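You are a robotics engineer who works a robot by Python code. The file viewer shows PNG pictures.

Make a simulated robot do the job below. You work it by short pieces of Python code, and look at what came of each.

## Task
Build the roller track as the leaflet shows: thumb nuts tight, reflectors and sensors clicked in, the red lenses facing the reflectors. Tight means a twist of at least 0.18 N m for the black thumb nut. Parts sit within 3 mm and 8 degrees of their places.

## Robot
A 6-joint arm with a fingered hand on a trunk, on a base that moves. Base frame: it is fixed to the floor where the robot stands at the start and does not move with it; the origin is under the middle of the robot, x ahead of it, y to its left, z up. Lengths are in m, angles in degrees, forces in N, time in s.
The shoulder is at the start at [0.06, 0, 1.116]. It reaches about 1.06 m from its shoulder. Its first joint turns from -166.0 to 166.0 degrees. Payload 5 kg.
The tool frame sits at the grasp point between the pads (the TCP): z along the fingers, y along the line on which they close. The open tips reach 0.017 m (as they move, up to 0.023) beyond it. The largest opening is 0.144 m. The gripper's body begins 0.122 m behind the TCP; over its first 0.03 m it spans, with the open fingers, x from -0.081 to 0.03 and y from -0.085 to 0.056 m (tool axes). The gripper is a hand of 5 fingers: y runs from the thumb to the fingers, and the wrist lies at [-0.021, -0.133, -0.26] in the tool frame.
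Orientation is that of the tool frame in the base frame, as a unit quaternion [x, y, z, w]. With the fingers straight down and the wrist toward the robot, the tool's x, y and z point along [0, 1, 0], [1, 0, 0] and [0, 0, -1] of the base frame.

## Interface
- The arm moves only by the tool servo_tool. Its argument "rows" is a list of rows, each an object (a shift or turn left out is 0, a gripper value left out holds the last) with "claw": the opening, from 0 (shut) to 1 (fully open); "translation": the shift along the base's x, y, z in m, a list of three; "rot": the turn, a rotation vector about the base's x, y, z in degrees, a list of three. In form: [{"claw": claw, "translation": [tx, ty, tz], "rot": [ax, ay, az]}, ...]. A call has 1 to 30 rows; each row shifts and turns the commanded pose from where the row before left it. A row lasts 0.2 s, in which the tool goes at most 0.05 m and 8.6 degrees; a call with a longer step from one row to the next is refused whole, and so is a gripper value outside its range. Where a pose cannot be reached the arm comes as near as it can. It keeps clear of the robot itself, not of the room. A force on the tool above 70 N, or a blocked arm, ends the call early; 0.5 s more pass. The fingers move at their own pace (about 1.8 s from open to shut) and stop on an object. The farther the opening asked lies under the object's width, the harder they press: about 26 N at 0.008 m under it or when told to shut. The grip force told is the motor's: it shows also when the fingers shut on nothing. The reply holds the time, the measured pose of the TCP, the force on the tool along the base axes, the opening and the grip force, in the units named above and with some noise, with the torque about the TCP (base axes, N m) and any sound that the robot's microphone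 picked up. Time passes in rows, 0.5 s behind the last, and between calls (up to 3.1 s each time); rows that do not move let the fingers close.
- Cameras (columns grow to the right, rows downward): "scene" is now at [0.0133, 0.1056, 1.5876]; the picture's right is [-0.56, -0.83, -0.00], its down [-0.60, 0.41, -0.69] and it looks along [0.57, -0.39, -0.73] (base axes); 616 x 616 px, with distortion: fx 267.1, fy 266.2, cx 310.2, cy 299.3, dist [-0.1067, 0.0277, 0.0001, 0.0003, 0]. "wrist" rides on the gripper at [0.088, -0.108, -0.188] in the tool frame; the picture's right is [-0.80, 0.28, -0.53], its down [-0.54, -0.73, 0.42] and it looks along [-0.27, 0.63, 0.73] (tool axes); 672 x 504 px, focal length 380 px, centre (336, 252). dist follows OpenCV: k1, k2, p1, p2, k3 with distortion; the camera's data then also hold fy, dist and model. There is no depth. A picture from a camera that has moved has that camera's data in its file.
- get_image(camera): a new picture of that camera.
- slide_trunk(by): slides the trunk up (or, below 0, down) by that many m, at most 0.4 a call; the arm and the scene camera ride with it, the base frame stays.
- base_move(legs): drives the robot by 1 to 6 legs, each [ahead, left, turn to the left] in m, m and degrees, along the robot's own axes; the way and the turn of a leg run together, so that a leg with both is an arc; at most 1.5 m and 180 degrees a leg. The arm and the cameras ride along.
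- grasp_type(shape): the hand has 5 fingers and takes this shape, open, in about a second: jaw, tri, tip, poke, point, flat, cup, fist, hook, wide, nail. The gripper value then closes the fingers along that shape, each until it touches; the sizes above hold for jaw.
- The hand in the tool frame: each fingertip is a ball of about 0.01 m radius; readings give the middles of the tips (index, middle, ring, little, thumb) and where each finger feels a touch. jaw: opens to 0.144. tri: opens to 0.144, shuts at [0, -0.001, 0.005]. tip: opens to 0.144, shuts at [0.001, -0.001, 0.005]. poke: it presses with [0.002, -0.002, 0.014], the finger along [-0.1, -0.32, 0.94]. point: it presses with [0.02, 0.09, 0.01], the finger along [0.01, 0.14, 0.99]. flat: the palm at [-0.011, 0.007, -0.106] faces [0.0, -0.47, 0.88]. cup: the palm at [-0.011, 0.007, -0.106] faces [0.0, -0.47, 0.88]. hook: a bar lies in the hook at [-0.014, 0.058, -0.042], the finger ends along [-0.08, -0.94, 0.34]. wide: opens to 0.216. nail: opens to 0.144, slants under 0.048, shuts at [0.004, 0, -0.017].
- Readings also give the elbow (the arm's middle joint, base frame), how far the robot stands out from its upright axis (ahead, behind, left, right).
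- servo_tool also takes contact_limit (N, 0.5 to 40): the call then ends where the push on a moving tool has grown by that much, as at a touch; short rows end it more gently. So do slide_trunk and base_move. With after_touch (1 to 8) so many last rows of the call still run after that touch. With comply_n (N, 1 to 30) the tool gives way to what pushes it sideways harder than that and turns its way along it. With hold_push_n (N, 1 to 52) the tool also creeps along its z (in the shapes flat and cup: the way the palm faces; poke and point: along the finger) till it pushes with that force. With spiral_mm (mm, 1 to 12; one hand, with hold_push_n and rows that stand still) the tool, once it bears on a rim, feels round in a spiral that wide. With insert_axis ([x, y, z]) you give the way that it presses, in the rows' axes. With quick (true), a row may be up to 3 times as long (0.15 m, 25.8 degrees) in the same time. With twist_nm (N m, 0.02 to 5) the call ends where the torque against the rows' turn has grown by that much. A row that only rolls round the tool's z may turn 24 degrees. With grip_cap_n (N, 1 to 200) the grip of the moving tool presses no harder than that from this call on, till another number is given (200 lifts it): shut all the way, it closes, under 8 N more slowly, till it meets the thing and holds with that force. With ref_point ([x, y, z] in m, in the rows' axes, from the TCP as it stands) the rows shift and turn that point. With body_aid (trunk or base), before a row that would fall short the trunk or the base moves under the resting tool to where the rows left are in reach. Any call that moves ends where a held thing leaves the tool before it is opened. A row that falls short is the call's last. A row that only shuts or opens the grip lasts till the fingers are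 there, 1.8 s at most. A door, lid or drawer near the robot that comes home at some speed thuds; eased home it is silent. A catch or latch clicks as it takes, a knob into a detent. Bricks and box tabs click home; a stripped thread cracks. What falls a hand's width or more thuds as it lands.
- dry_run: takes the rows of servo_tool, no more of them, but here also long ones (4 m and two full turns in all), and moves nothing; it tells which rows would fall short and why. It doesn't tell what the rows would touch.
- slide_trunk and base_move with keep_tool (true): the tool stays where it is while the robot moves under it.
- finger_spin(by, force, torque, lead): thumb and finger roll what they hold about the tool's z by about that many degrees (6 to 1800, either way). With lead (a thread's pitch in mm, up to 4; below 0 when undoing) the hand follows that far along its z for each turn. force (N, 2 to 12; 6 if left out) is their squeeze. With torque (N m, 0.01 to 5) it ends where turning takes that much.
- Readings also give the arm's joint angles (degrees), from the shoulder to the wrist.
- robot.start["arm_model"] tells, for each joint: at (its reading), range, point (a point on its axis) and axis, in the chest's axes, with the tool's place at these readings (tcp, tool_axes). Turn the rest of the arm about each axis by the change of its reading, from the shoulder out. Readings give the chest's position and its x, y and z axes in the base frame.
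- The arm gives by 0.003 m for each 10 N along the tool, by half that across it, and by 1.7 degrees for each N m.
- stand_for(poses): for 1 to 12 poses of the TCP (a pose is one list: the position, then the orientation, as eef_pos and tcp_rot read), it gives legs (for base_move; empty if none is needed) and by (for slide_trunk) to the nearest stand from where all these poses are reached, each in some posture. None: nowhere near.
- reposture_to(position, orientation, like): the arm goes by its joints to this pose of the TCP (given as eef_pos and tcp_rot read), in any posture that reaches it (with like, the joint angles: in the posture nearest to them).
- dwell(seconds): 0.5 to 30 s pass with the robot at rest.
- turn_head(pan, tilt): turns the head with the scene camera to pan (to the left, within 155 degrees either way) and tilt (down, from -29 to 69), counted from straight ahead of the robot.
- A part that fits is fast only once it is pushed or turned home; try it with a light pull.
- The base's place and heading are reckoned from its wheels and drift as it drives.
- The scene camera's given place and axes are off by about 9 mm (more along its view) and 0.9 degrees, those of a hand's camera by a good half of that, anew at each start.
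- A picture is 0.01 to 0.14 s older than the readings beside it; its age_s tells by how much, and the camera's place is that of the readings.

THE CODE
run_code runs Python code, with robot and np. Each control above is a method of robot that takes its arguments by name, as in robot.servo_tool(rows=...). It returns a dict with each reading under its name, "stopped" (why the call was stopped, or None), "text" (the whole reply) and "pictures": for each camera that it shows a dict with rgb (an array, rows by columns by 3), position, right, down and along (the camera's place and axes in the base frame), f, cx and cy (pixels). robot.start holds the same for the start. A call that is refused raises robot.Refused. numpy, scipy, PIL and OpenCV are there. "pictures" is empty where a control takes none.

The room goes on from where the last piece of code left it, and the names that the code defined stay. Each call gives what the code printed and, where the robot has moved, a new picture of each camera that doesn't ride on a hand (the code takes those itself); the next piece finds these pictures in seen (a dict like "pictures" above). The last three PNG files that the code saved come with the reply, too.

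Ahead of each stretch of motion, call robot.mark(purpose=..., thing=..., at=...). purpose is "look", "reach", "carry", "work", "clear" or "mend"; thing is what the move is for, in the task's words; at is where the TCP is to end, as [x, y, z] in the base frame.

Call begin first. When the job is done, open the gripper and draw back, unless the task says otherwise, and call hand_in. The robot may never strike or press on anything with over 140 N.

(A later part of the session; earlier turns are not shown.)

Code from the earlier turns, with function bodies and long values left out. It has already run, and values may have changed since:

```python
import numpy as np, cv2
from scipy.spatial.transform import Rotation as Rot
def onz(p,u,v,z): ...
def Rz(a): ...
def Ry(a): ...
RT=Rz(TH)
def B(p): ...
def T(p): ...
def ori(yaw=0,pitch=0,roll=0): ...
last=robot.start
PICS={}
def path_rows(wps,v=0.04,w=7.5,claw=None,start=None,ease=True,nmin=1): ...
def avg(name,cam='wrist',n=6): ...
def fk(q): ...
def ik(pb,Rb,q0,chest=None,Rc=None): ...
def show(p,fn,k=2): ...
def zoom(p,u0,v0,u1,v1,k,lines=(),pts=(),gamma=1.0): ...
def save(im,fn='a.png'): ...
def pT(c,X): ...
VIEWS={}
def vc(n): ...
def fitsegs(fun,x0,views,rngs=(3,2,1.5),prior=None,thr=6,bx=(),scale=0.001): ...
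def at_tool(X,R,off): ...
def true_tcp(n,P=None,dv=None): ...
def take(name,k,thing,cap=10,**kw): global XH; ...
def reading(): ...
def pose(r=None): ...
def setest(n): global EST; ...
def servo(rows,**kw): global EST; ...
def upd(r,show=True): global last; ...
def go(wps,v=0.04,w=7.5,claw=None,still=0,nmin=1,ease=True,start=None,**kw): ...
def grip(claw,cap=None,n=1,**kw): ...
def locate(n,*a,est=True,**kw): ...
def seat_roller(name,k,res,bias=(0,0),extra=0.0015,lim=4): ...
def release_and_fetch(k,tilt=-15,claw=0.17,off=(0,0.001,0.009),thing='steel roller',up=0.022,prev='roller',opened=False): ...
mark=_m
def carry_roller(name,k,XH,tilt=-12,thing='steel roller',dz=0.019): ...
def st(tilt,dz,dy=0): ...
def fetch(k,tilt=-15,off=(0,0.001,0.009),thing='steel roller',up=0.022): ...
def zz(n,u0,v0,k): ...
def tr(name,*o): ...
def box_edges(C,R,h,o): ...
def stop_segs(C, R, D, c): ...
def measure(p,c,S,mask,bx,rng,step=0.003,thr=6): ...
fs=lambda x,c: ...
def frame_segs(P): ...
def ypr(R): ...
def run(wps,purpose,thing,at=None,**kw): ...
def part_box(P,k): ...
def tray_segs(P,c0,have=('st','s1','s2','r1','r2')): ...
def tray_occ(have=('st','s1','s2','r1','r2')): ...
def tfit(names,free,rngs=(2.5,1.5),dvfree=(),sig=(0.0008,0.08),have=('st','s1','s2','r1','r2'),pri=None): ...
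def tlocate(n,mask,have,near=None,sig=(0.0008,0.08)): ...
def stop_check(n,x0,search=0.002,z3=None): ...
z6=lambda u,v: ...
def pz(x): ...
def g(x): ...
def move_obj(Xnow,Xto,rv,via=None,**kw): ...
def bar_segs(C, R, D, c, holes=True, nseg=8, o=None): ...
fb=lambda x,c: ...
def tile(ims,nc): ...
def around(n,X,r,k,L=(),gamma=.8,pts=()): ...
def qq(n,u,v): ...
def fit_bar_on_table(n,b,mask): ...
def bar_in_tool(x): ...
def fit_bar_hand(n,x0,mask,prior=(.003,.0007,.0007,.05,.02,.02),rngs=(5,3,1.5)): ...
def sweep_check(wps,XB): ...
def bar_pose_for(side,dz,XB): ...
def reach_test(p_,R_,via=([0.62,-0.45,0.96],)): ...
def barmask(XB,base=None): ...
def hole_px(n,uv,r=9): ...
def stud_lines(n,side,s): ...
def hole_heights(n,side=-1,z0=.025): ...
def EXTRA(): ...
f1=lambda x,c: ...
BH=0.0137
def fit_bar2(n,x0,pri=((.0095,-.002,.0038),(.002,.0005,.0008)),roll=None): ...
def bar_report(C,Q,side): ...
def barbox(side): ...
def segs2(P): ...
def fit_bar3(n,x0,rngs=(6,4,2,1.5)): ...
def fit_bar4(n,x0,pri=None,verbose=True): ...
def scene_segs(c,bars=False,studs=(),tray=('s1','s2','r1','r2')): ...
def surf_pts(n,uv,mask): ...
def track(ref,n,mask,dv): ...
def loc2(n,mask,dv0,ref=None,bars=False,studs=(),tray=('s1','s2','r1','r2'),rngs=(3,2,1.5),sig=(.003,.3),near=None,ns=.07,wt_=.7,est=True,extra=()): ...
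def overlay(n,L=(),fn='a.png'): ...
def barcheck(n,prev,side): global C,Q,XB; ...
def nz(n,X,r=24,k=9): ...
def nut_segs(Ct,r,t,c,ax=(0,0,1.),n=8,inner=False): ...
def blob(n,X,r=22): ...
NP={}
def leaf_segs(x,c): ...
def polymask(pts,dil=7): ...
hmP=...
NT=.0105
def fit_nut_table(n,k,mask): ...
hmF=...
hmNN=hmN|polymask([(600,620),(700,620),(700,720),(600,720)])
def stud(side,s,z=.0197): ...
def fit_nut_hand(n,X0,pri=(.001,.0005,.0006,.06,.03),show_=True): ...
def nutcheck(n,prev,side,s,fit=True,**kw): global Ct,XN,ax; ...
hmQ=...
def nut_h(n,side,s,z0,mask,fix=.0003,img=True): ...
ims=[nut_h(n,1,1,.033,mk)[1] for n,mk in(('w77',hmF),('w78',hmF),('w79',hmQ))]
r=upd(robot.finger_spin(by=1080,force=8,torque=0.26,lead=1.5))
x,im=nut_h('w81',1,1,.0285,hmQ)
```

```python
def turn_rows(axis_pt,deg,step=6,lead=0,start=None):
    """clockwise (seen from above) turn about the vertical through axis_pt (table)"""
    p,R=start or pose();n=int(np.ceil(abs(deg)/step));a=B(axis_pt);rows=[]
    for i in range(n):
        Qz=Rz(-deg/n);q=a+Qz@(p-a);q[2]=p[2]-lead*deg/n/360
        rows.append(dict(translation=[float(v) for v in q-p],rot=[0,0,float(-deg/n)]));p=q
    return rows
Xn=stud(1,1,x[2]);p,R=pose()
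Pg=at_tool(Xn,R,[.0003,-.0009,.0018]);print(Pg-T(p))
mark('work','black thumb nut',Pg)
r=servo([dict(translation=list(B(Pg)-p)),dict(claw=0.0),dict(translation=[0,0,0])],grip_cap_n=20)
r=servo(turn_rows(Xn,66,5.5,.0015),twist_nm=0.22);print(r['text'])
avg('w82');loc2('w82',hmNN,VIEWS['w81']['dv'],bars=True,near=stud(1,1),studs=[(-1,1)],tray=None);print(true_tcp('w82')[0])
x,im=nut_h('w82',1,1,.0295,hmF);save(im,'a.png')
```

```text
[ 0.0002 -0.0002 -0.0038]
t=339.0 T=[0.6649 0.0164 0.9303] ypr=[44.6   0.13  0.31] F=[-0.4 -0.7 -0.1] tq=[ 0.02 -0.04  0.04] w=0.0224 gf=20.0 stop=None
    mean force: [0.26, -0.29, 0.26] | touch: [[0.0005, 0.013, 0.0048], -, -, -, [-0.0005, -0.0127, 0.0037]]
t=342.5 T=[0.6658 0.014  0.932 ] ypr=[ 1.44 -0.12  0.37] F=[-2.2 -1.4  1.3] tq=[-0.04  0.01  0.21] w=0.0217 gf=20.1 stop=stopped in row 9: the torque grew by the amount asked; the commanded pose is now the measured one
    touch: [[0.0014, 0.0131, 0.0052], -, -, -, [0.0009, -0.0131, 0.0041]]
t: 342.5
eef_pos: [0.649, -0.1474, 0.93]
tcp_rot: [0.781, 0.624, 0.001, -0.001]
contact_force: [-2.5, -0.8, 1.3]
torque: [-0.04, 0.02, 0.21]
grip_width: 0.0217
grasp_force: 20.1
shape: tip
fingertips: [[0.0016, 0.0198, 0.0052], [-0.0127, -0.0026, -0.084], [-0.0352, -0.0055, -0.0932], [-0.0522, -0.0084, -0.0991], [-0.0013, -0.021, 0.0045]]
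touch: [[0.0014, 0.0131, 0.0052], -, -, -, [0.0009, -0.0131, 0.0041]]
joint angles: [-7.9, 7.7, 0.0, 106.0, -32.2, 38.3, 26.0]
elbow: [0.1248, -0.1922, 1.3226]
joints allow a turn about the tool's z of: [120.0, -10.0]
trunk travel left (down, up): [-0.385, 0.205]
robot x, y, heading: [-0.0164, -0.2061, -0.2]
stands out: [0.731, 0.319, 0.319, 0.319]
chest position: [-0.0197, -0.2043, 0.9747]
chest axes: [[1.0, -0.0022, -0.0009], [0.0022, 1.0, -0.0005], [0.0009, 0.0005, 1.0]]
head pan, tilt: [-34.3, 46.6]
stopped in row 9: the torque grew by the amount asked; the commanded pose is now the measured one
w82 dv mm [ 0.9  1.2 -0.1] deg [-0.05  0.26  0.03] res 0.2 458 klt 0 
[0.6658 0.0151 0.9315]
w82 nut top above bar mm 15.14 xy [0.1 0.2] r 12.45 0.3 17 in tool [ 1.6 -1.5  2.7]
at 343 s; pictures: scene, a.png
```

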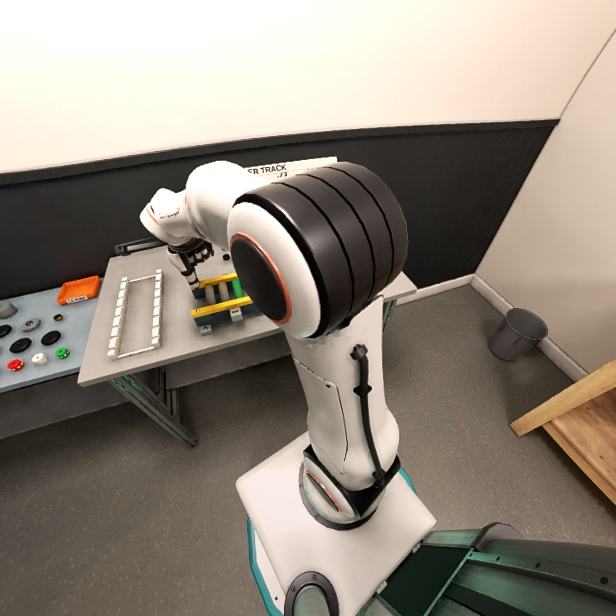

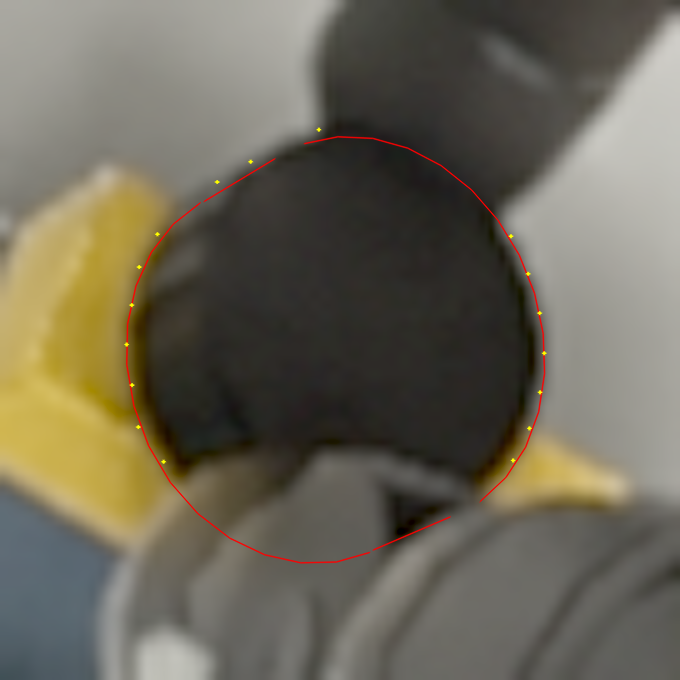

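```python
r=servo(turn_rows(Xn,18,1.5,0),twist_nm=0.06);print(r['text'])
```

```text
t=345.6 T=[0.6625 0.0117 0.9313] ypr=[-16.55  -0.09   0.28] F=[-2.4 -7.2  0.5] tq=[ 0.01 -0.08  0.2 ] w=0.0216 gf=20.3 stop=None
    touch: [[0.0018, 0.0131, 0.005], -, -, -, [0.0021, -0.0122, 0.0038]]
t: 345.6
eef_pos: [0.6461, -0.1495, 0.9308]
tcp_rot: [0.87, 0.494, 0.001, 0.0]
contact_force: [-4.1, -6.4, 0.5]
torque: [-0.01, -0.08, 0.2]
grip_width: 0.0216
grasp_force: 20.3
shape: tip
fingertips: [[0.002, 0.0184, 0.0056], [-0.0127, -0.0026, -0.084], [-0.0352, -0.0055, -0.0932], [-0.0522, -0.0084, -0.0991], [-0.001, -0.0204, 0.0038]]
touch: [[0.0018, 0.0131, 0.005], -, -, -, [0.0021, -0.0122, 0.0038]]
joint angles: [-12.4, 9.8, 0.0, 103.5, -49.6, 51.0, 51.2]
elbow: [0.1384, -0.1835, 1.3185]
joints allow a turn about the tool's z of: [100.0, -30.0]
trunk travel left (down, up): [-0.385, 0.205]
robot x, y, heading: [-0.0164, -0.2062, -0.2]
stands out: [0.727, 0.319, 0.319, 0.319]
chest position: [-0.0198, -0.2046, 0.9747]
chest axes: [[1.0, -0.0023, -0.0007], [0.0023, 1.0, -0.0002], [0.0007, 0.0002, 1.0]]
head pan, tilt: [-34.3, 46.6]
at 346 s; pictures: scene
```

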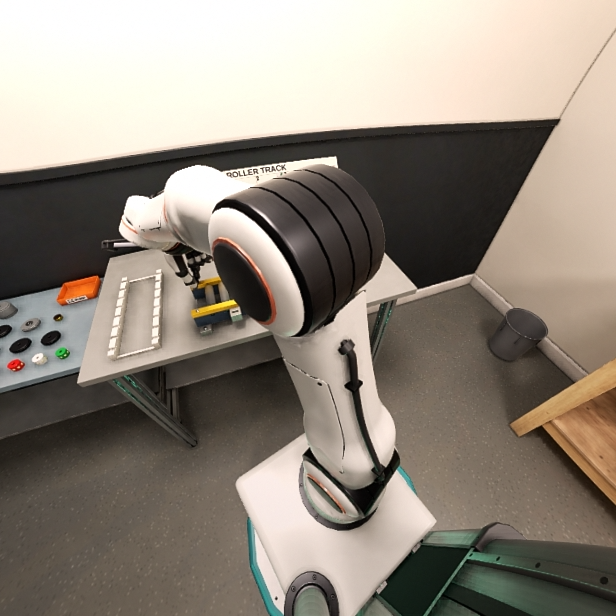

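```python
avg('w83');loc2('w83',hmNN,VIEWS['w82']['dv'],bars=True,near=stud(1,1),studs=[(-1,1)],tray=None);print(true_tcp('w83')[0],ypr(RT@true_tcp('w83')[1]))
x,im=nut_h('w83',1,1,.029,hmF);save(tile([im]+[zoom(PICS[n],290,295,365,370,9,gamma=.45) for n in('w82','w83')],3),'a.png');overlay('w83',fn='b.png')
```

```text
w83 dv mm [1.6 0.9 0.1] deg [-0.14  0.24  0.23] res 0.37 275 klt 0 
[0.6637 0.0125 0.9314] [-16.314    0.0956   0.0773]
w83 nut top above bar mm 14.45 xy [0.1 0.1] r 12.42 0.28 14 in tool [ 4.2 -0.6  3.3]
at 346 s; pictures: b.png
```

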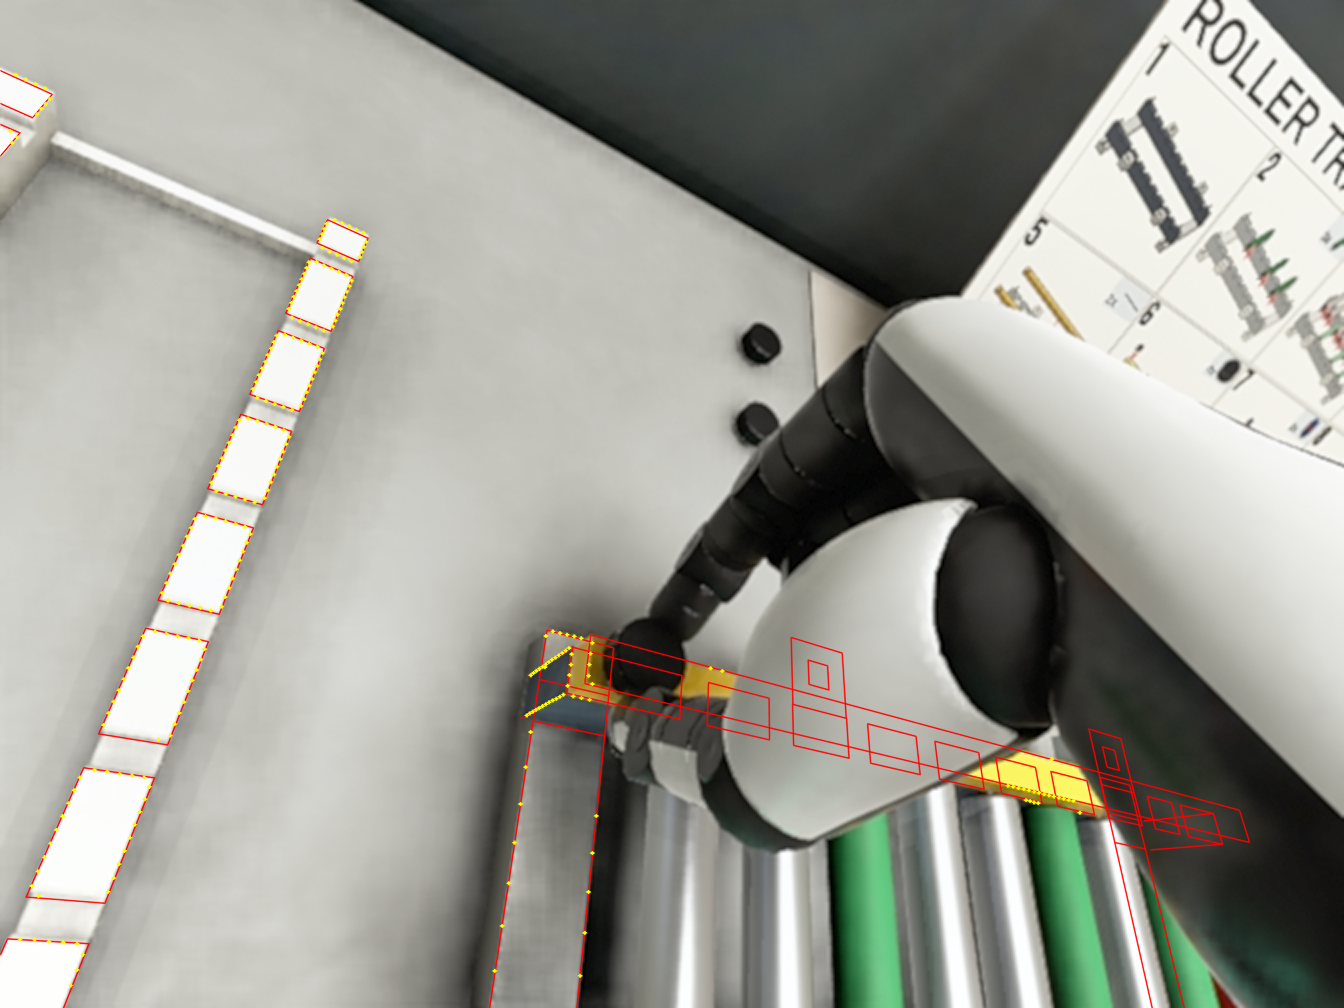

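```python
Xn=stud(1,1,.0282);p,R=pose()
Rg=ori(8,0,0);Pg=at_tool(Xn,Rg,[.0002,-.0008,.0000]);print(Pg-T(p))
mark('work','black thumb nut',Pg)
rows=[dict(claw=.25)]+path_rows([(Pg,Rg)],w=7)+[dict(translation=[0,0,0])]
r=servo(rows)
avg('w84');loc2('w84',hmNN,VIEWS['w82']['dv'],bars=True,near=stud(1,1),studs=[(-1,1)],tray=None)
x,im=nut_h('w84',1,1,.028,hmQ);save(im,'a.png')
p,R=pose();d=at_tool(Xn,R,[.0002,-.0008,.0000])-T(p);print(d)
r=servo([dict(translation=list(B(d))),dict(claw=0.0),dict(translation=[0,0,0])],grip_cap_n=200)
```

```text
[ 0.0014  0.0041 -0.0032]
t=348.7 T=[0.6663 0.0197 0.9277] ypr=[ 7.61 -0.1   0.32] F=[-0.6 -0.1 -0.4] tq=[-0.02 -0.    0.02] w=0.0378 gf=0.1 stop=None
w84 dv mm [0.9 0.5 1.6] deg [-0.17  0.18  0.01] res 0.2 429 klt 0 
w84 nut top above bar mm 15.57 xy [0.1 0.1] r 12.44 0.14 19 in tool [-2.6 -2.6 -0.1]
[-0.0015 -0.003  -0.001 ]
t=350.5 T=[0.6636 0.017  0.9264] ypr=[ 7.57 -0.17  0.27] F=[ 0.8  0.5 -0.4] tq=[-0.01 -0.04  0.  ] w=0.0212 gf=26.2 stop=None
    mean force: [1.64, -0.64, 0.09] | touch: [[0.0012, 0.0128, 0.0047], -, -, -, [0.0006, -0.0109, 0.0032]]
at 350 s; pictures: scene, a.png
```

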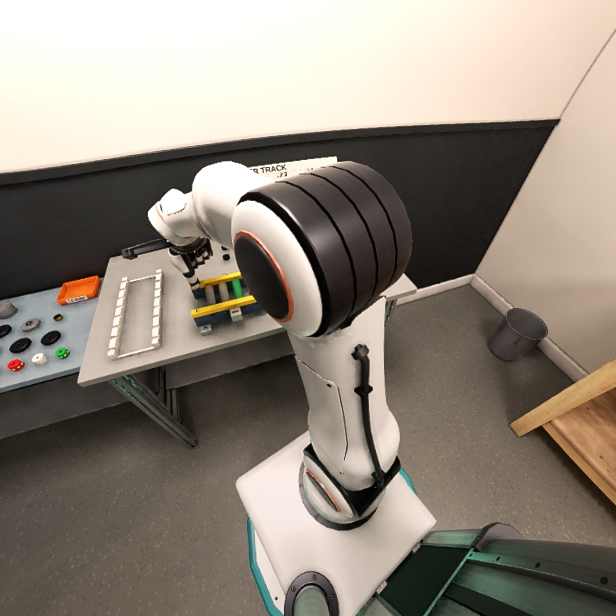

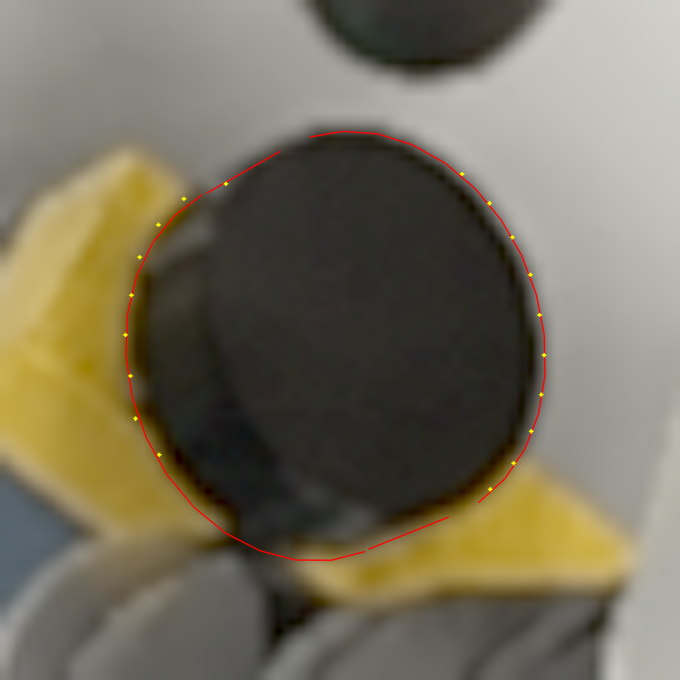

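```python
p,R=pose();axp=T(p+R@[.0002,-.0008,0])
r=servo(turn_rows(axp,22,2,0),twist_nm=0.25);print(r['fingertips'])
```

```text
t=353.6 T=[0.664  0.0162 0.9273] ypr=[-14.2   -0.1    0.31] F=[-0.3  0.2  0.6] tq=[-0.01 -0.05  0.23] w=0.0198 gf=26.4 stop=None
    touch: [[0.0034, 0.0134, 0.0061], -, -, -, [-0.001, -0.0123, 0.004]]
[[0.0061, 0.0187, 0.0066], [-0.012, -0.003, -0.0842], [-0.035, -0.0069, -0.093], [-0.0521, -0.0082, -0.0995], [-0.0016, -0.0193, 0.0042]]
at 354 s; pictures: scene
```

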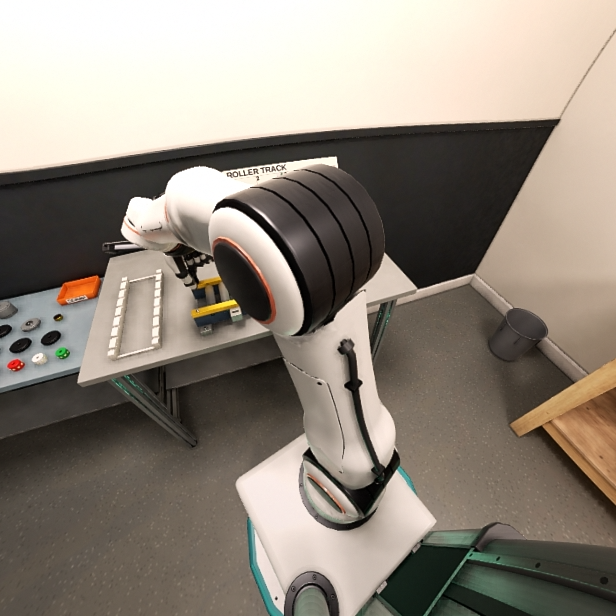

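```python
print(robot.start['arm_model'])
def hand_caps(w):
    a=w/2+.01;k=(w-.04)/.1
    caps=[((0,-a,.004),(0,-a-.016+.016*k,-.022),.0135),((0,-a-.016+.016*k,-.022),(0,-.058-.008*k,-.058),.016),((0,-.058-.008*k,-.058),(-.003,-.052,-.125),.023),
      ((0,a,.005),(.003,a+.012-.014*k,-.018),.0125),((.003,a+.012-.014*k,-.018),(.006,.054+.016*k,-.058),.0125),((.006,.054+.016*k,-.058),(.012,.042,-.108),.014)]
    for xx,dz in((-.013,0),(-.037,-.003),(-.066,-.012)):
        m=np.array([xx,.044+dz*1.2,-.112+dz]);q=np.array([xx,.036+dz,-.066+dz*1.3]);t=np.array([xx*.8,-.006,-.066+dz*1.7])
        caps+=[(m,q,.014),(q,t,.012),(m,(xx*.6-.008,-.09,-.22),.018)]
    caps+=[((.012,.04,-.112),(.0,-.09,-.22),.018),((-.021,-.085,-.215),(-.021,-.133,-.26),.045),((.091,-.111,-.198),(.1,-.125,-.22),.028),((.091,-.111,-.21),(0,-.13,-.25),.015)]
    return [(np.array(a_,float),np.array(b_,float),r_) for a_,b_,r_ in caps]
def hand_sph(w,n=6): 
    return np.array([np.r_[a+(b-a)*t,r_] for a,b,r_ in hand_caps(w) for t in np.linspace(0,1,n)])
s=PICS['s4'];p,R=true_tcp('w71');S_=hand_sph(.135);X=p+S_[:,:3]@R.T;uv=pT(s,X);rr=S_[:,3]*s['f']/((X@RT.T-s['position'])@s['along'])
sh=np.array([150+478/5,150+560/5])-uv[0];print(sh)
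L=[u+sh+r_*np.c_[np.cos(np.linspace(0,6.3,14)),np.sin(np.linspace(0,6.3,14))] for u,r_ in zip(uv,rr)]
save(tile([zoom(s,180,170,280,280,8,gamma=.6),zoom(s,180,170,280,280,8,L,gamma=.6)],2),'a.png')
for n,uv in(('w76',(315,32)),('w83',(200,9)),('w83',(405,137)),('w83',(440,155))): print(n,T(onz(vc(n),*uv,.841)))
```

```text
{'at': [69.01, -18.67, 0.0, 118.89, 13.41, 82.01, -102.69], 'range': [[-164.0, 164.0], [-84.0, 118.0], [0.0, 0.0], [2.0, 147.0], [-164.0, 164.0], [-164.0, 164.0], [-172.0, 172.0]], 'point': [[0.06, 0.0001, -0.1714], [0.06, 0.0002, 0.0002], [0.0479, 0.0319, 0.1008], [0.0328, 0.0713, 0.3479], [0.0816, -0.0558, 0.3631], [0.1799, -0.3121, 0.3136], [0.222, -0.3122, 0.2577]], 'axis': [[0.0, -0.0002, -1.0], [0.9336, 0.3583, -0.0001], [0.0, 0.0, 0.0], [0.9336, 0.3583, -0.0001], [0.3526, -0.9188, -0.1774], [0.9755, -0.1911, 0.1089], [0.6018, -0.0006, -0.7987]], 'slides': [False, False, False, False, False, False, False], 'tcp': [0.3132, -0.291, 0.0534], 'tool_axes': [[0.0009, 1.0, -0.0001], [1.0, -0.0009, -0.0001], [-0.0001, -0.0001, -1.0]]}
[-0.808   1.0572]
w76 [1.0352 0.3451 0.841 ]
w83 [1.037  0.1601 0.841 ]
w83 [ 1.0169 -0.1434  0.841 ]
w83 [ 1.0211 -0.2139  0.841 ]
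at 354 s; pictures: a.png
```

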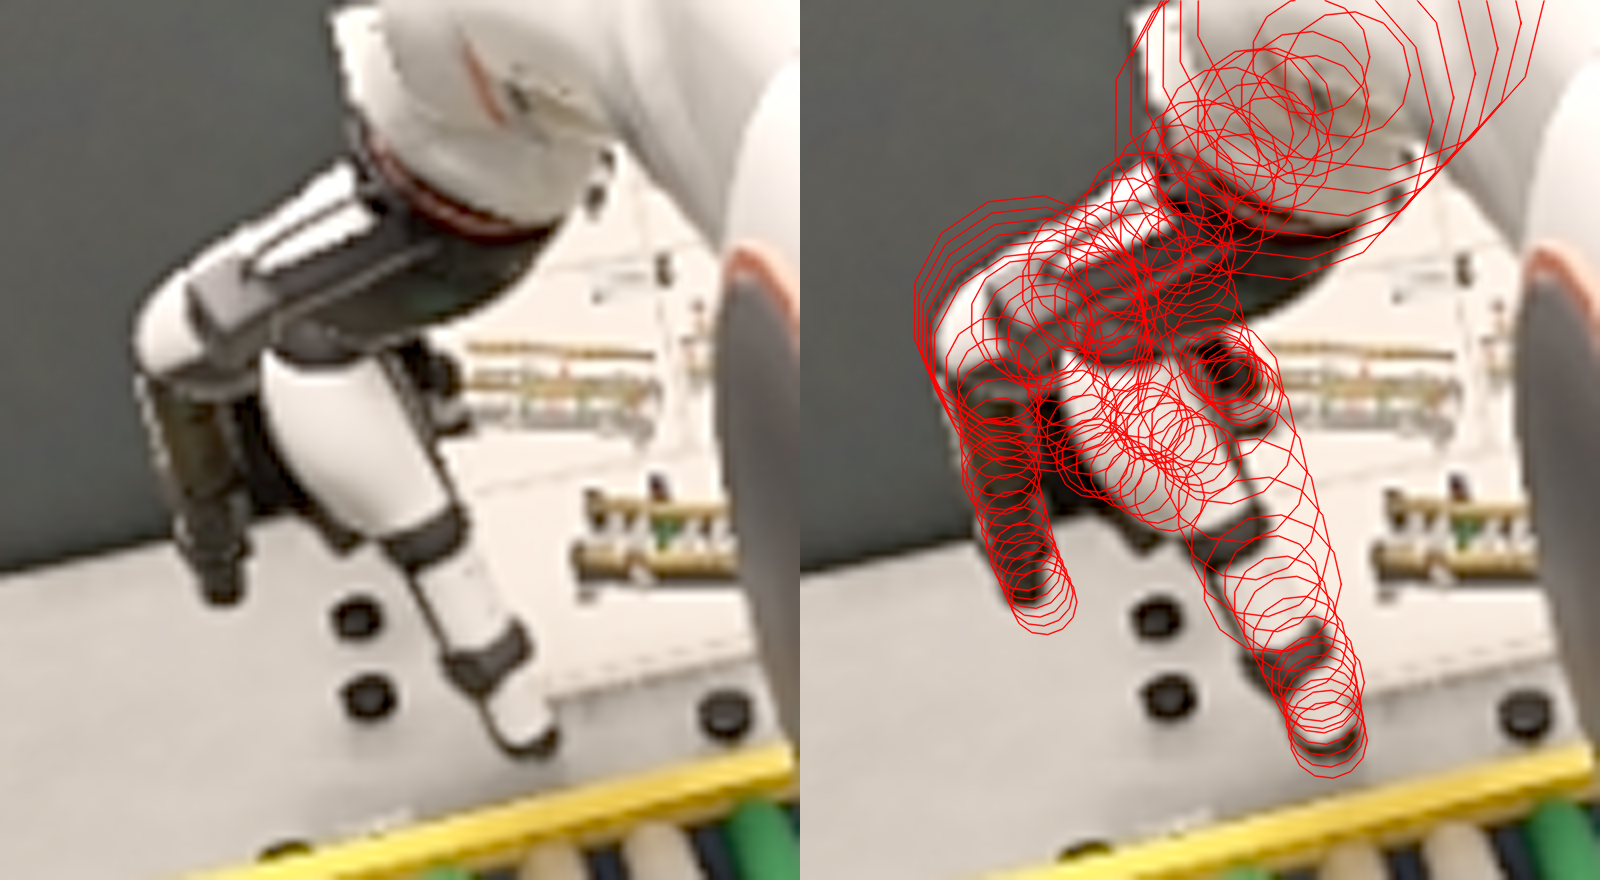

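```python
LO=np.array([.8262,-.140,.8455]);LR_=Ry(30.1)
def leaf_dist(X):
    q=(X-LO)@LR_;d=np.c_[np.maximum(-q[:,0],q[:,0]-.006),np.maximum(q[:,1],-.42-q[:,1]),np.maximum(-q[:,2],q[:,2]-.305)]
    return np.linalg.norm(np.maximum(d,0),axis=1)+np.minimum(d.max(1),0)
def clear(P_,R_,w=.04,q0=None,arm=True):
    S_=hand_sph(w,8);X=P_+S_[:,:3]@(RT.T@R_).T;d=leaf_dist(X)-S_[:,3];i=d.argmin()
    if not arm: return d[i],S_[i,:3].round(3)
    best=None
    for q0_ in ([q0] if q0 is not None else [last['joint angles'],[0,40,0,60,-60,70,100],[0,40,0,60,40,70,-100]]):
        q,e=ik(B(P_),R_,q0_)
        if best is None or e<best[1]-.01: best=(q,e)
    q,e=best;_,_,pts=fk(q);ch=np.array(last['chest position']);pts=[T(ch+p_) for p_ in pts]
    A_=np.vstack([np.linspace(pts[6],pts[5],4),np.linspace(pts[5],pts[4],8)]);da=(leaf_dist(A_)-.055).min()
    return round(d[i]*1000),S_[i,:3].round(3),round(da*1000),q.round(),round(e,1)
for k in 'DBA':
    print(k)
    for yw in(-120,-105,-90,-75,-60,-45,-30,-15,0,15,30,45,60,75,90):
        print('  ',yw,*clear(np.array([NP[k][0],NP[k][1],.858]),ori(yw,0,0)))
```

```text
D
   -120 1 [ 0.1   -0.125 -0.22 ] 72 [  8.  62.   0.  33. -82. 137.  71.] 0.0
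   -105 18 [ 0.091 -0.111 -0.198] 93 [  7.  51.   0.  51. -71. 114.  77.] 0.0
   -90 35 [ 0.    -0.03   0.004] 114 [  7.  43.   0.  64. -66.  96.  77.] 0.0
   -75 28 [0.    0.032 0.002] 134 [  7.  37.   0.  75. -63.  80.  74.] 0.0
   -60 21 [0.    0.032 0.002] 151 [  9.  32.   0.  83. -59.  65.  69.] 0.0
   -45 15 [0.    0.032 0.002] 164 [ 11.  27.   0.  90. -54.  51.  60.] 0.0
   -30 10 [0.    0.032 0.002] 173 [ 14.  25.   0.  94. -43.  38.  44.] 0.0
   -15 8 [0.    0.032 0.002] 176 [ 17.  24.   0.  95. -24.  29.  16.] 0.0
   0 7 [0.    0.03  0.005] 174 [ 21.  24.   0.  94.   3.  29. -22.] 0.0
   15 8 [0.    0.03  0.005] 167 [ 24.  27.   0.  91.  20.  37. -56.] 0.0
   30 11 [0.    0.03  0.005] 154 [ 27.  30.   0.  85.  25.  49. -79.] 0.0
   45 15 [0.    0.03  0.005] 138 [  28.   35.    0.   77. -123.  -63.  117.] 0.0
   60 15 [-0.066  0.024 -0.082] 119 [  29.   41.    0.   67. -118.  -78.  112.] 0.0
   75 14 [-0.066  0.024 -0.082] 98 [  29.   49.    0.   55. -114.  -95.  110.] 0.0
   90 18 [-0.066  0.024 -0.082] 77 [  28.   58.    0.   39. -107. -114.  112.] 0.0
B
   -120 7 [ 0.003  0.042 -0.018] 126 [ -2.  73.   0.  12. -88. 147.  69.] 62.6
   -105 -1 [ 0.003  0.044 -0.024] 131 [ -3.  73.   0.  12. -86. 138.  62.] 39.8
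   -90 -7 [ 0.005  0.049 -0.041] 132 [ -4.  73.   0.  12. -83. 129.  55.] 15.3
   -75 -11 [ 0.006  0.054 -0.058] 133 [ -4.  61.   0.  33. -71. 107.  61.] 0.0
   -60 -2 [ 0.006  0.054 -0.058] 135 [ -3.  50.   0.  52. -63.  86.  63.] 0.0
   -45 6 [-0.013  0.036 -0.066] 135 [ -2.  44.   0.  64. -57.  69.  58.] 0.0
   -30 -1 [-0.037  0.033 -0.07 ] 131 [  1.  39.   0.  71. -49.  54.  48.] 0.0
   -15 -4 [-0.037  0.033 -0.07 ] 125 [  4.  36.   0.  75. -37.  42.  31.] 0.0
   0 -8 [-0.066  0.024 -0.082] 116 [  7.  36.   0.  77. -18.  36.   4.] 0.0
   15 -17 [-0.066  0.026 -0.094] 106 [ 10.  37.   0.  75.   3.  37. -29.] 0.0
   30 -6 [-0.066  0.03  -0.124] 93 [ 13.  40.   0.  70.  15.  46. -57.] 0.0
   45 0 [-0.053 -0.006 -0.086] 77 [ 15.  45.   0.  62.  18.  59. -78.] 0.0
   60 6 [ 0.    -0.046 -0.022] 57 [  16.   52.    0.   49. -123.  -76.  127.] 0.0
   75 -4 [ 0.    -0.046 -0.022] 37 [  16.   65.    0.   27. -114.  -97.  129.] 0.0
   90 -11 [ 0.    -0.049 -0.032] 36 [  16.   73.    0.   12.   -0.  114. -127.] 20.1
A
   -120 -8 [ 0.012  0.04  -0.112] 107 [ -1.  73.   0.  12. -79. 134.  78.] 106.2
   -105 -6 [ 0.012  0.04  -0.112] 110 [ -2.  74.   0.  12. -78. 126.  70.] 82.9
   -90 -11 [-0.013  0.044 -0.112] 109 [ -2.  74.   0.  12. -76. 118.  62.] 58.0
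   -75 -10 [-0.013  0.044 -0.112] 105 [ -2.  73.   0.  12. -73. 110.  53.] 32.9
   -60 -20 [-0.037  0.04  -0.115] 97 [ -1.  73.   0.  12. -67. 101.  44.] 9.0
   -45 -17 [-0.066  0.024 -0.082] 89 [  0.  60.   0.  36. -57.  79.  45.] 0.0
   -30 -19 [-0.066  0.03  -0.124] 81 [  2.  52.   0.  49. -47.  63.  38.] 0.0
   -15 -15 [-0.063  0.013 -0.138] 72 [  5.  49.   0.  55. -34.  51.  22.] 0.0
   0 -13 [-0.063  0.013 -0.138] 61 [  8.  48.   0.  56. -18.  45.  -2.] 0.0
   15 -21 [-0.061 -0.005 -0.151] 50 [ 10.  50.   0.  54.  -2.  47. -30.] 0.0
   30 -14 [-0.058 -0.022 -0.165] 37 [ 13.  54.   0.  46.   8.  57. -54.] 0.0
   45 -15 [-0.058 -0.022 -0.165] 21 [ 15.  64.   0.  29.   8.  74. -74.] 0.0
   60 -21 [-0.001 -0.056 -0.077] 17 [ 16.  73.   0.  12.   7.  90. -91.] 16.0
   75 -24 [-0.003 -0.053 -0.115] 20 [  17.   73.    0.   12.    7.   97. -108.] 40.4
   90 -25 [-0.021 -0.085 -0.215] 25 [  17.   74.    0.   12.    5.  105. -124.] 65.6
at 354 s; pictures: none, as the robot has not moved
```

```python
def path_clear(wps,w=.04,start=None):
    rows=path_rows(wps,v=.02,w=4,start=start);p,R=start or pose();o=[]
    for row in rows:
        p=p+np.array(row['translation']);R=Rot.from_rotvec(np.radians(row['rot'])).as_matrix()@R;o.append(round(clear(T(p),R,w,arm=False)[0]*1000))
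    print('leaflet clearance mm',o);return min(o)
p,R=pose();p=T(p)
k='D';Rn=ori(28,0,0);Pn=at_tool([NP[k][0],NP[k][1],.8546],Rn,[.0003,-.001,.0034])
wps=[(p+[0,0,.025],R),(p+[.03,-.05,.048],ori(0,0,0)),(Pn+[-.012,.01,.09],ori(24,0,0)),(Pn+[0,0,.025],Rn)]
path_clear(wps)
mark('clear','black thumb nut',p+[0,0,.025])
r=servo([dict(claw=.26),dict(translation=[0,0,.001])])
r=run(wps,'reach','black thumb nut',Pn,v=.032,still=1)
avg('w85');show(PICS['w85'],'b.png')
loc2('w85',hmP,[.001,0,.0005,0,.15,.1],bars=True,rngs=(4,2.5,1.5),studs=[(1,1)],tray=None)
x=fit_nut_table('w85','D',hmP)
```

```text
leaflet clearance mm [205, 211, 206, 193, 177, 163, 148, 132, 117, 105, 97, 89, 81, 74, 68, 62, 52, 38, 26, 21]
t=355.3 T=[0.6641 0.015  0.9284] ypr=[-14.61   0.07   0.31] F=[-0.2  0.3 -0.4] tq=[-0.02  0.03  0.  ] w=0.0371 gf=0.0 stop=None
t=358.9 T=[ 0.7782 -0.2349  0.8817] ypr=[28.02 -0.32  0.04] F=[ 0.3 -0.4 -0.8] tq=[-0.02  0.   -0.02] w=0.0368 gf=0.1 stop=None
w85 dv mm [ 1.7 -0.3  0.4] deg [-0.02  0.14  0.12] res 0.26 132 klt 0 
nut D [ 0.7793 -0.2346] [1.055  0.7697] 0.2 10
at 359 s; pictures: scene, b.png, a.png
```

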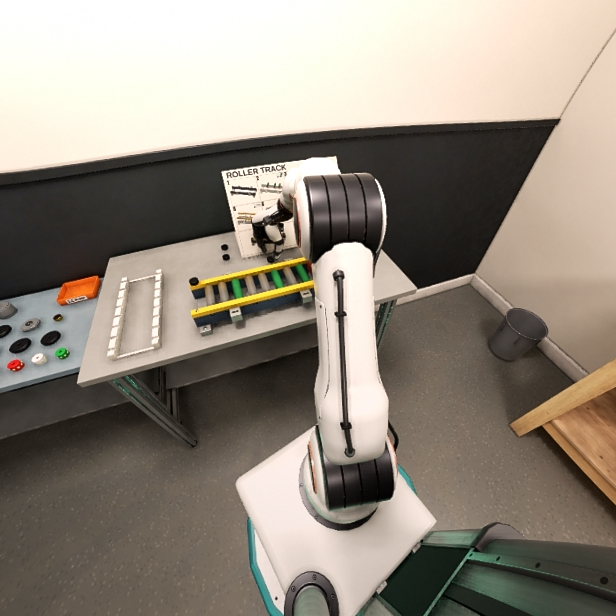

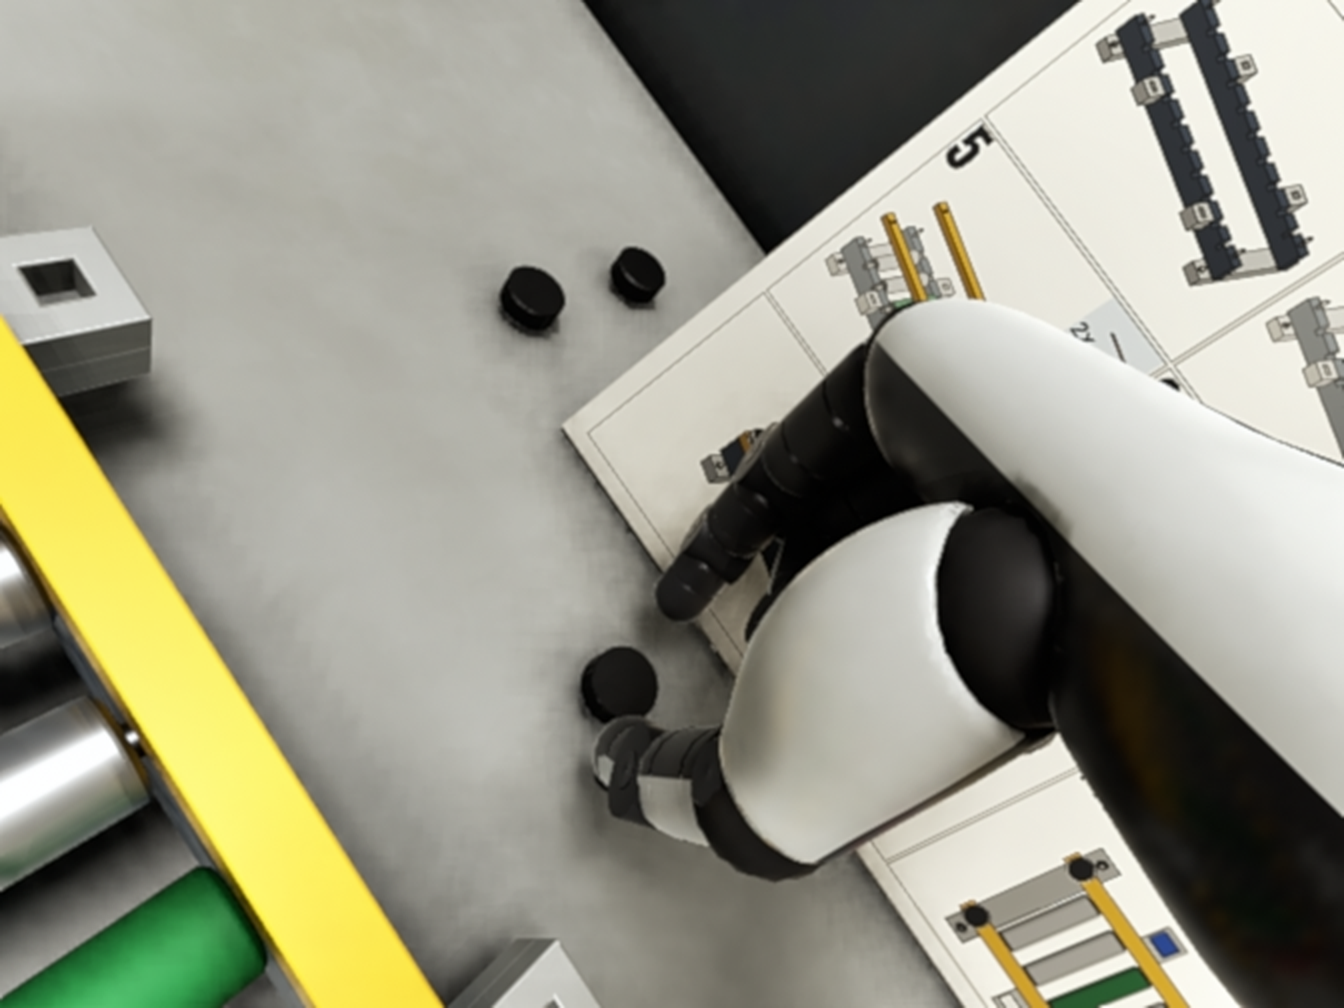

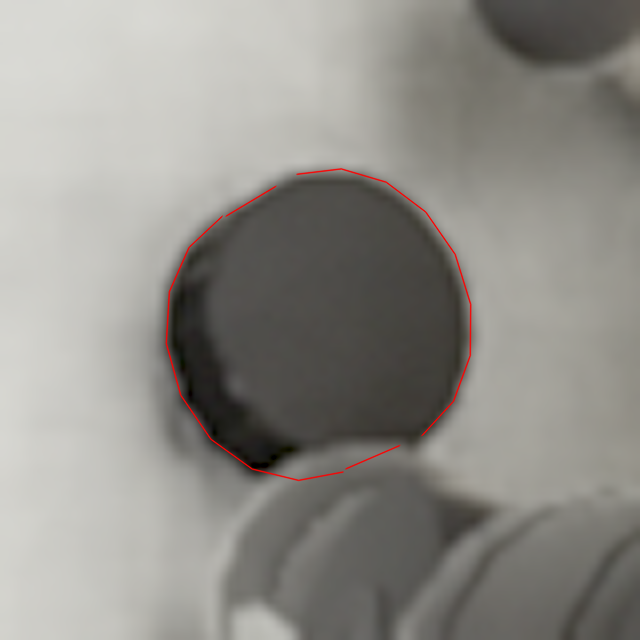

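```python
NR=.0124
def pick_nut(k,xy,Rn,n1,prev,lockw,zt=.8546):
    Pn=at_tool([xy[0],xy[1],zt],Rn,[.0003,-.001,.002])
    r=go([(Pn+[0,0,.006],Rn)],v=.012)
    r=servo([dict(translation=[0,0,-.002]) for _ in range(6)],contact_limit=2.5)
    avg(n1);loc2(n1,hmP,VIEWS[prev]['dv'],**lockw)
    x=fit_nut_table(n1,k,hmP);p,R=true_tcp(n1);off=(np.r_[x,zt]-p)@R;print('TCP',p,'nut in tool',off);return x,off
x,off=pick_nut('D',x,Rn,'w86','w85',dict(bars=True,tray=None,ref='w85'))
if np.abs(off[:2]-[0,-.001]).max()<.003 and off[2]<.0045:
    p,R=pose();d=R@[off[0]-.0003,off[1]+.001,0];d[2]=0
    r=servo([dict(translation=list(d),claw=.22),dict(claw=0.0)],grip_cap_n=8)
    avg('w87');save(tile([zoom(PICS[n],290,295,365,370,9,gamma=.45) for n in('w75','w87')],2),'b.png')
```

```text
t=359.7 T=[ 0.7789 -0.2349  0.8631] ypr=[27.57 -0.05  0.2 ] F=[ 0.4 -0.6  0.5] tq=[-0.01 -0.02  0.02] w=0.0368 gf=0.0 stop=None
t=361.2 T=[ 0.7777 -0.234   0.8581] ypr=[27.56 -0.19  0.17] F=[0.1 0.3 0. ] tq=[-0.04  0.01  0.03] w=0.0394 gf=0.1 stop=stopped in row 5: the force on the tool changed by as much as was asked; the commanded pose now lies on the row's line, as far along as the tool got
w86 dv mm [3.  0.1 0.2] deg [-0.12  0.16  0.08] res 0.28 118 klt 60 0.19
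nut D [ 0.7789 -0.2348] [0.6362 0.5801] 0.29 9
TCP [ 0.7802 -0.234   0.858 ] nut in tool [-0.0001 -0.0015  0.0034]
t=363.3 T=[ 0.7798 -0.2348  0.8589] ypr=[27.52 -0.2   0.18] F=[-1.3 -0.  -0.7] tq=[0.01 0.   0.01] w=0.0229 gf=7.8 stop=None
    touch: [[0.0004, 0.0139, 0.0053], -, -, -, [0.0006, -0.0108, 0.0038]]
at 363 s; pictures: scene, a.png, b.png
```

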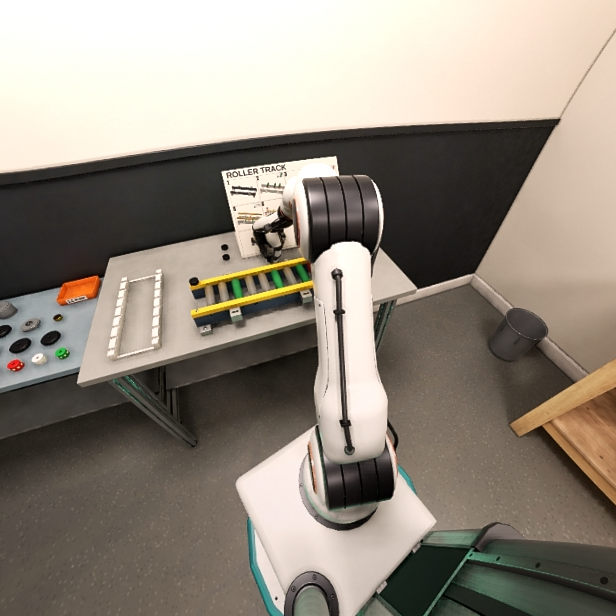

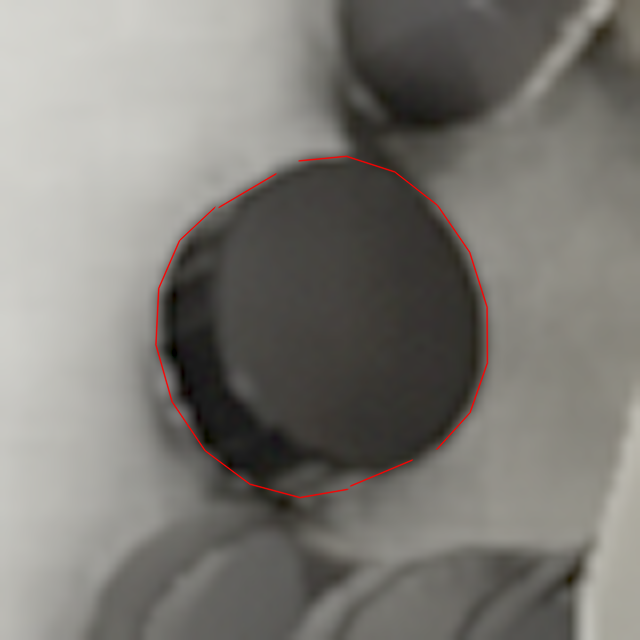

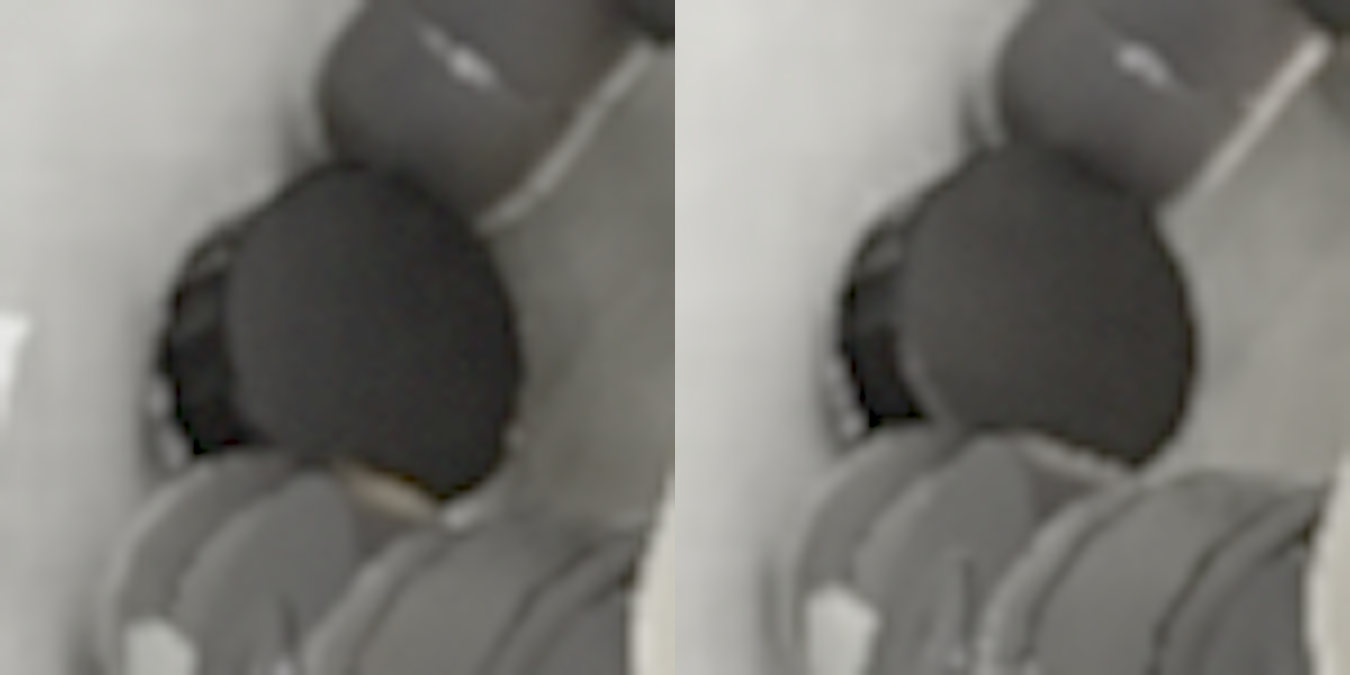

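```python
XN=np.array([.0002,.0003,.0034]);NH=.014
p,R=pose();p=T(p)
Rs=ori(27,0,0);Ps=at_tool(stud(1,-1,.0205)+[0,0,NH+.006],Rs,XN);print(Ps)
mark('carry','black thumb nut',Ps-[0,0,.006])
r=servo([dict(translation=[0,0,z]) for z in(.004,.008,.010)])
if r['grip_width']>.02:
    wps=[(p+[-.004,-.004,.072],R),(Ps+[.03,.02,.02],Rs),(Ps,Rs)]
    r=run(wps,'carry','black thumb nut',Ps-[0,0,.006],v=.025,still=1);print(r['fingertips'])
avg('w88');show(PICS['w88'],'b.png')
e=nutcheck('w88',[.002,0,.0005,0,.15,.1],1,-1,studs=[(-1,-1)],tray=('s1','s2','r1','r2'));overlay('w88',fn='b.png')
```

```text
[ 0.6605 -0.3516  0.9438]
t=364.4 T=[ 0.7785 -0.2346  0.8807] ypr=[27.42 -0.15  0.18] F=[ 0.5 -0.3 -0.8] tq=[-0.01 -0.02  0.01] w=0.023 gf=7.5 stop=None
    touch: [[0.0, 0.0142, 0.0042], -, -, -, [0.0009, -0.0107, 0.0044]]
t=367.1 T=[ 0.6597 -0.3535  0.9459] ypr=[26.96 -0.05  0.11] F=[-0.1  0.2 -1.1] tq=[-0.01  0.04 -0.02] w=0.023 gf=8.6 stop=None
    touch: [[-0.0002, 0.0136, 0.0052], -, -, -, [0.0002, -0.0112, 0.0035]]
[[-0.0001, 0.0218, 0.0056], [-0.0123, -0.0027, -0.0843], [-0.036, -0.0064, -0.0929], [-0.0517, -0.0081, -0.0998], [0.0006, -0.0195, 0.0047]]
w88 dv mm [ 1.  -0.2 -0.6] deg [0.02 0.2  0.18] res 0.22 524 klt 0 
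nut in tool [0.0001 0.0005 0.0032] [-0.9 -0.7] 0.22 22 axis [-0.014  0.006  1.   ]
TCP [ 0.66   -0.3532  0.9448] bore mouth - stud top [-0.2 -1.6  8. ]
at 367 s; pictures: scene, a.png, b.png
```

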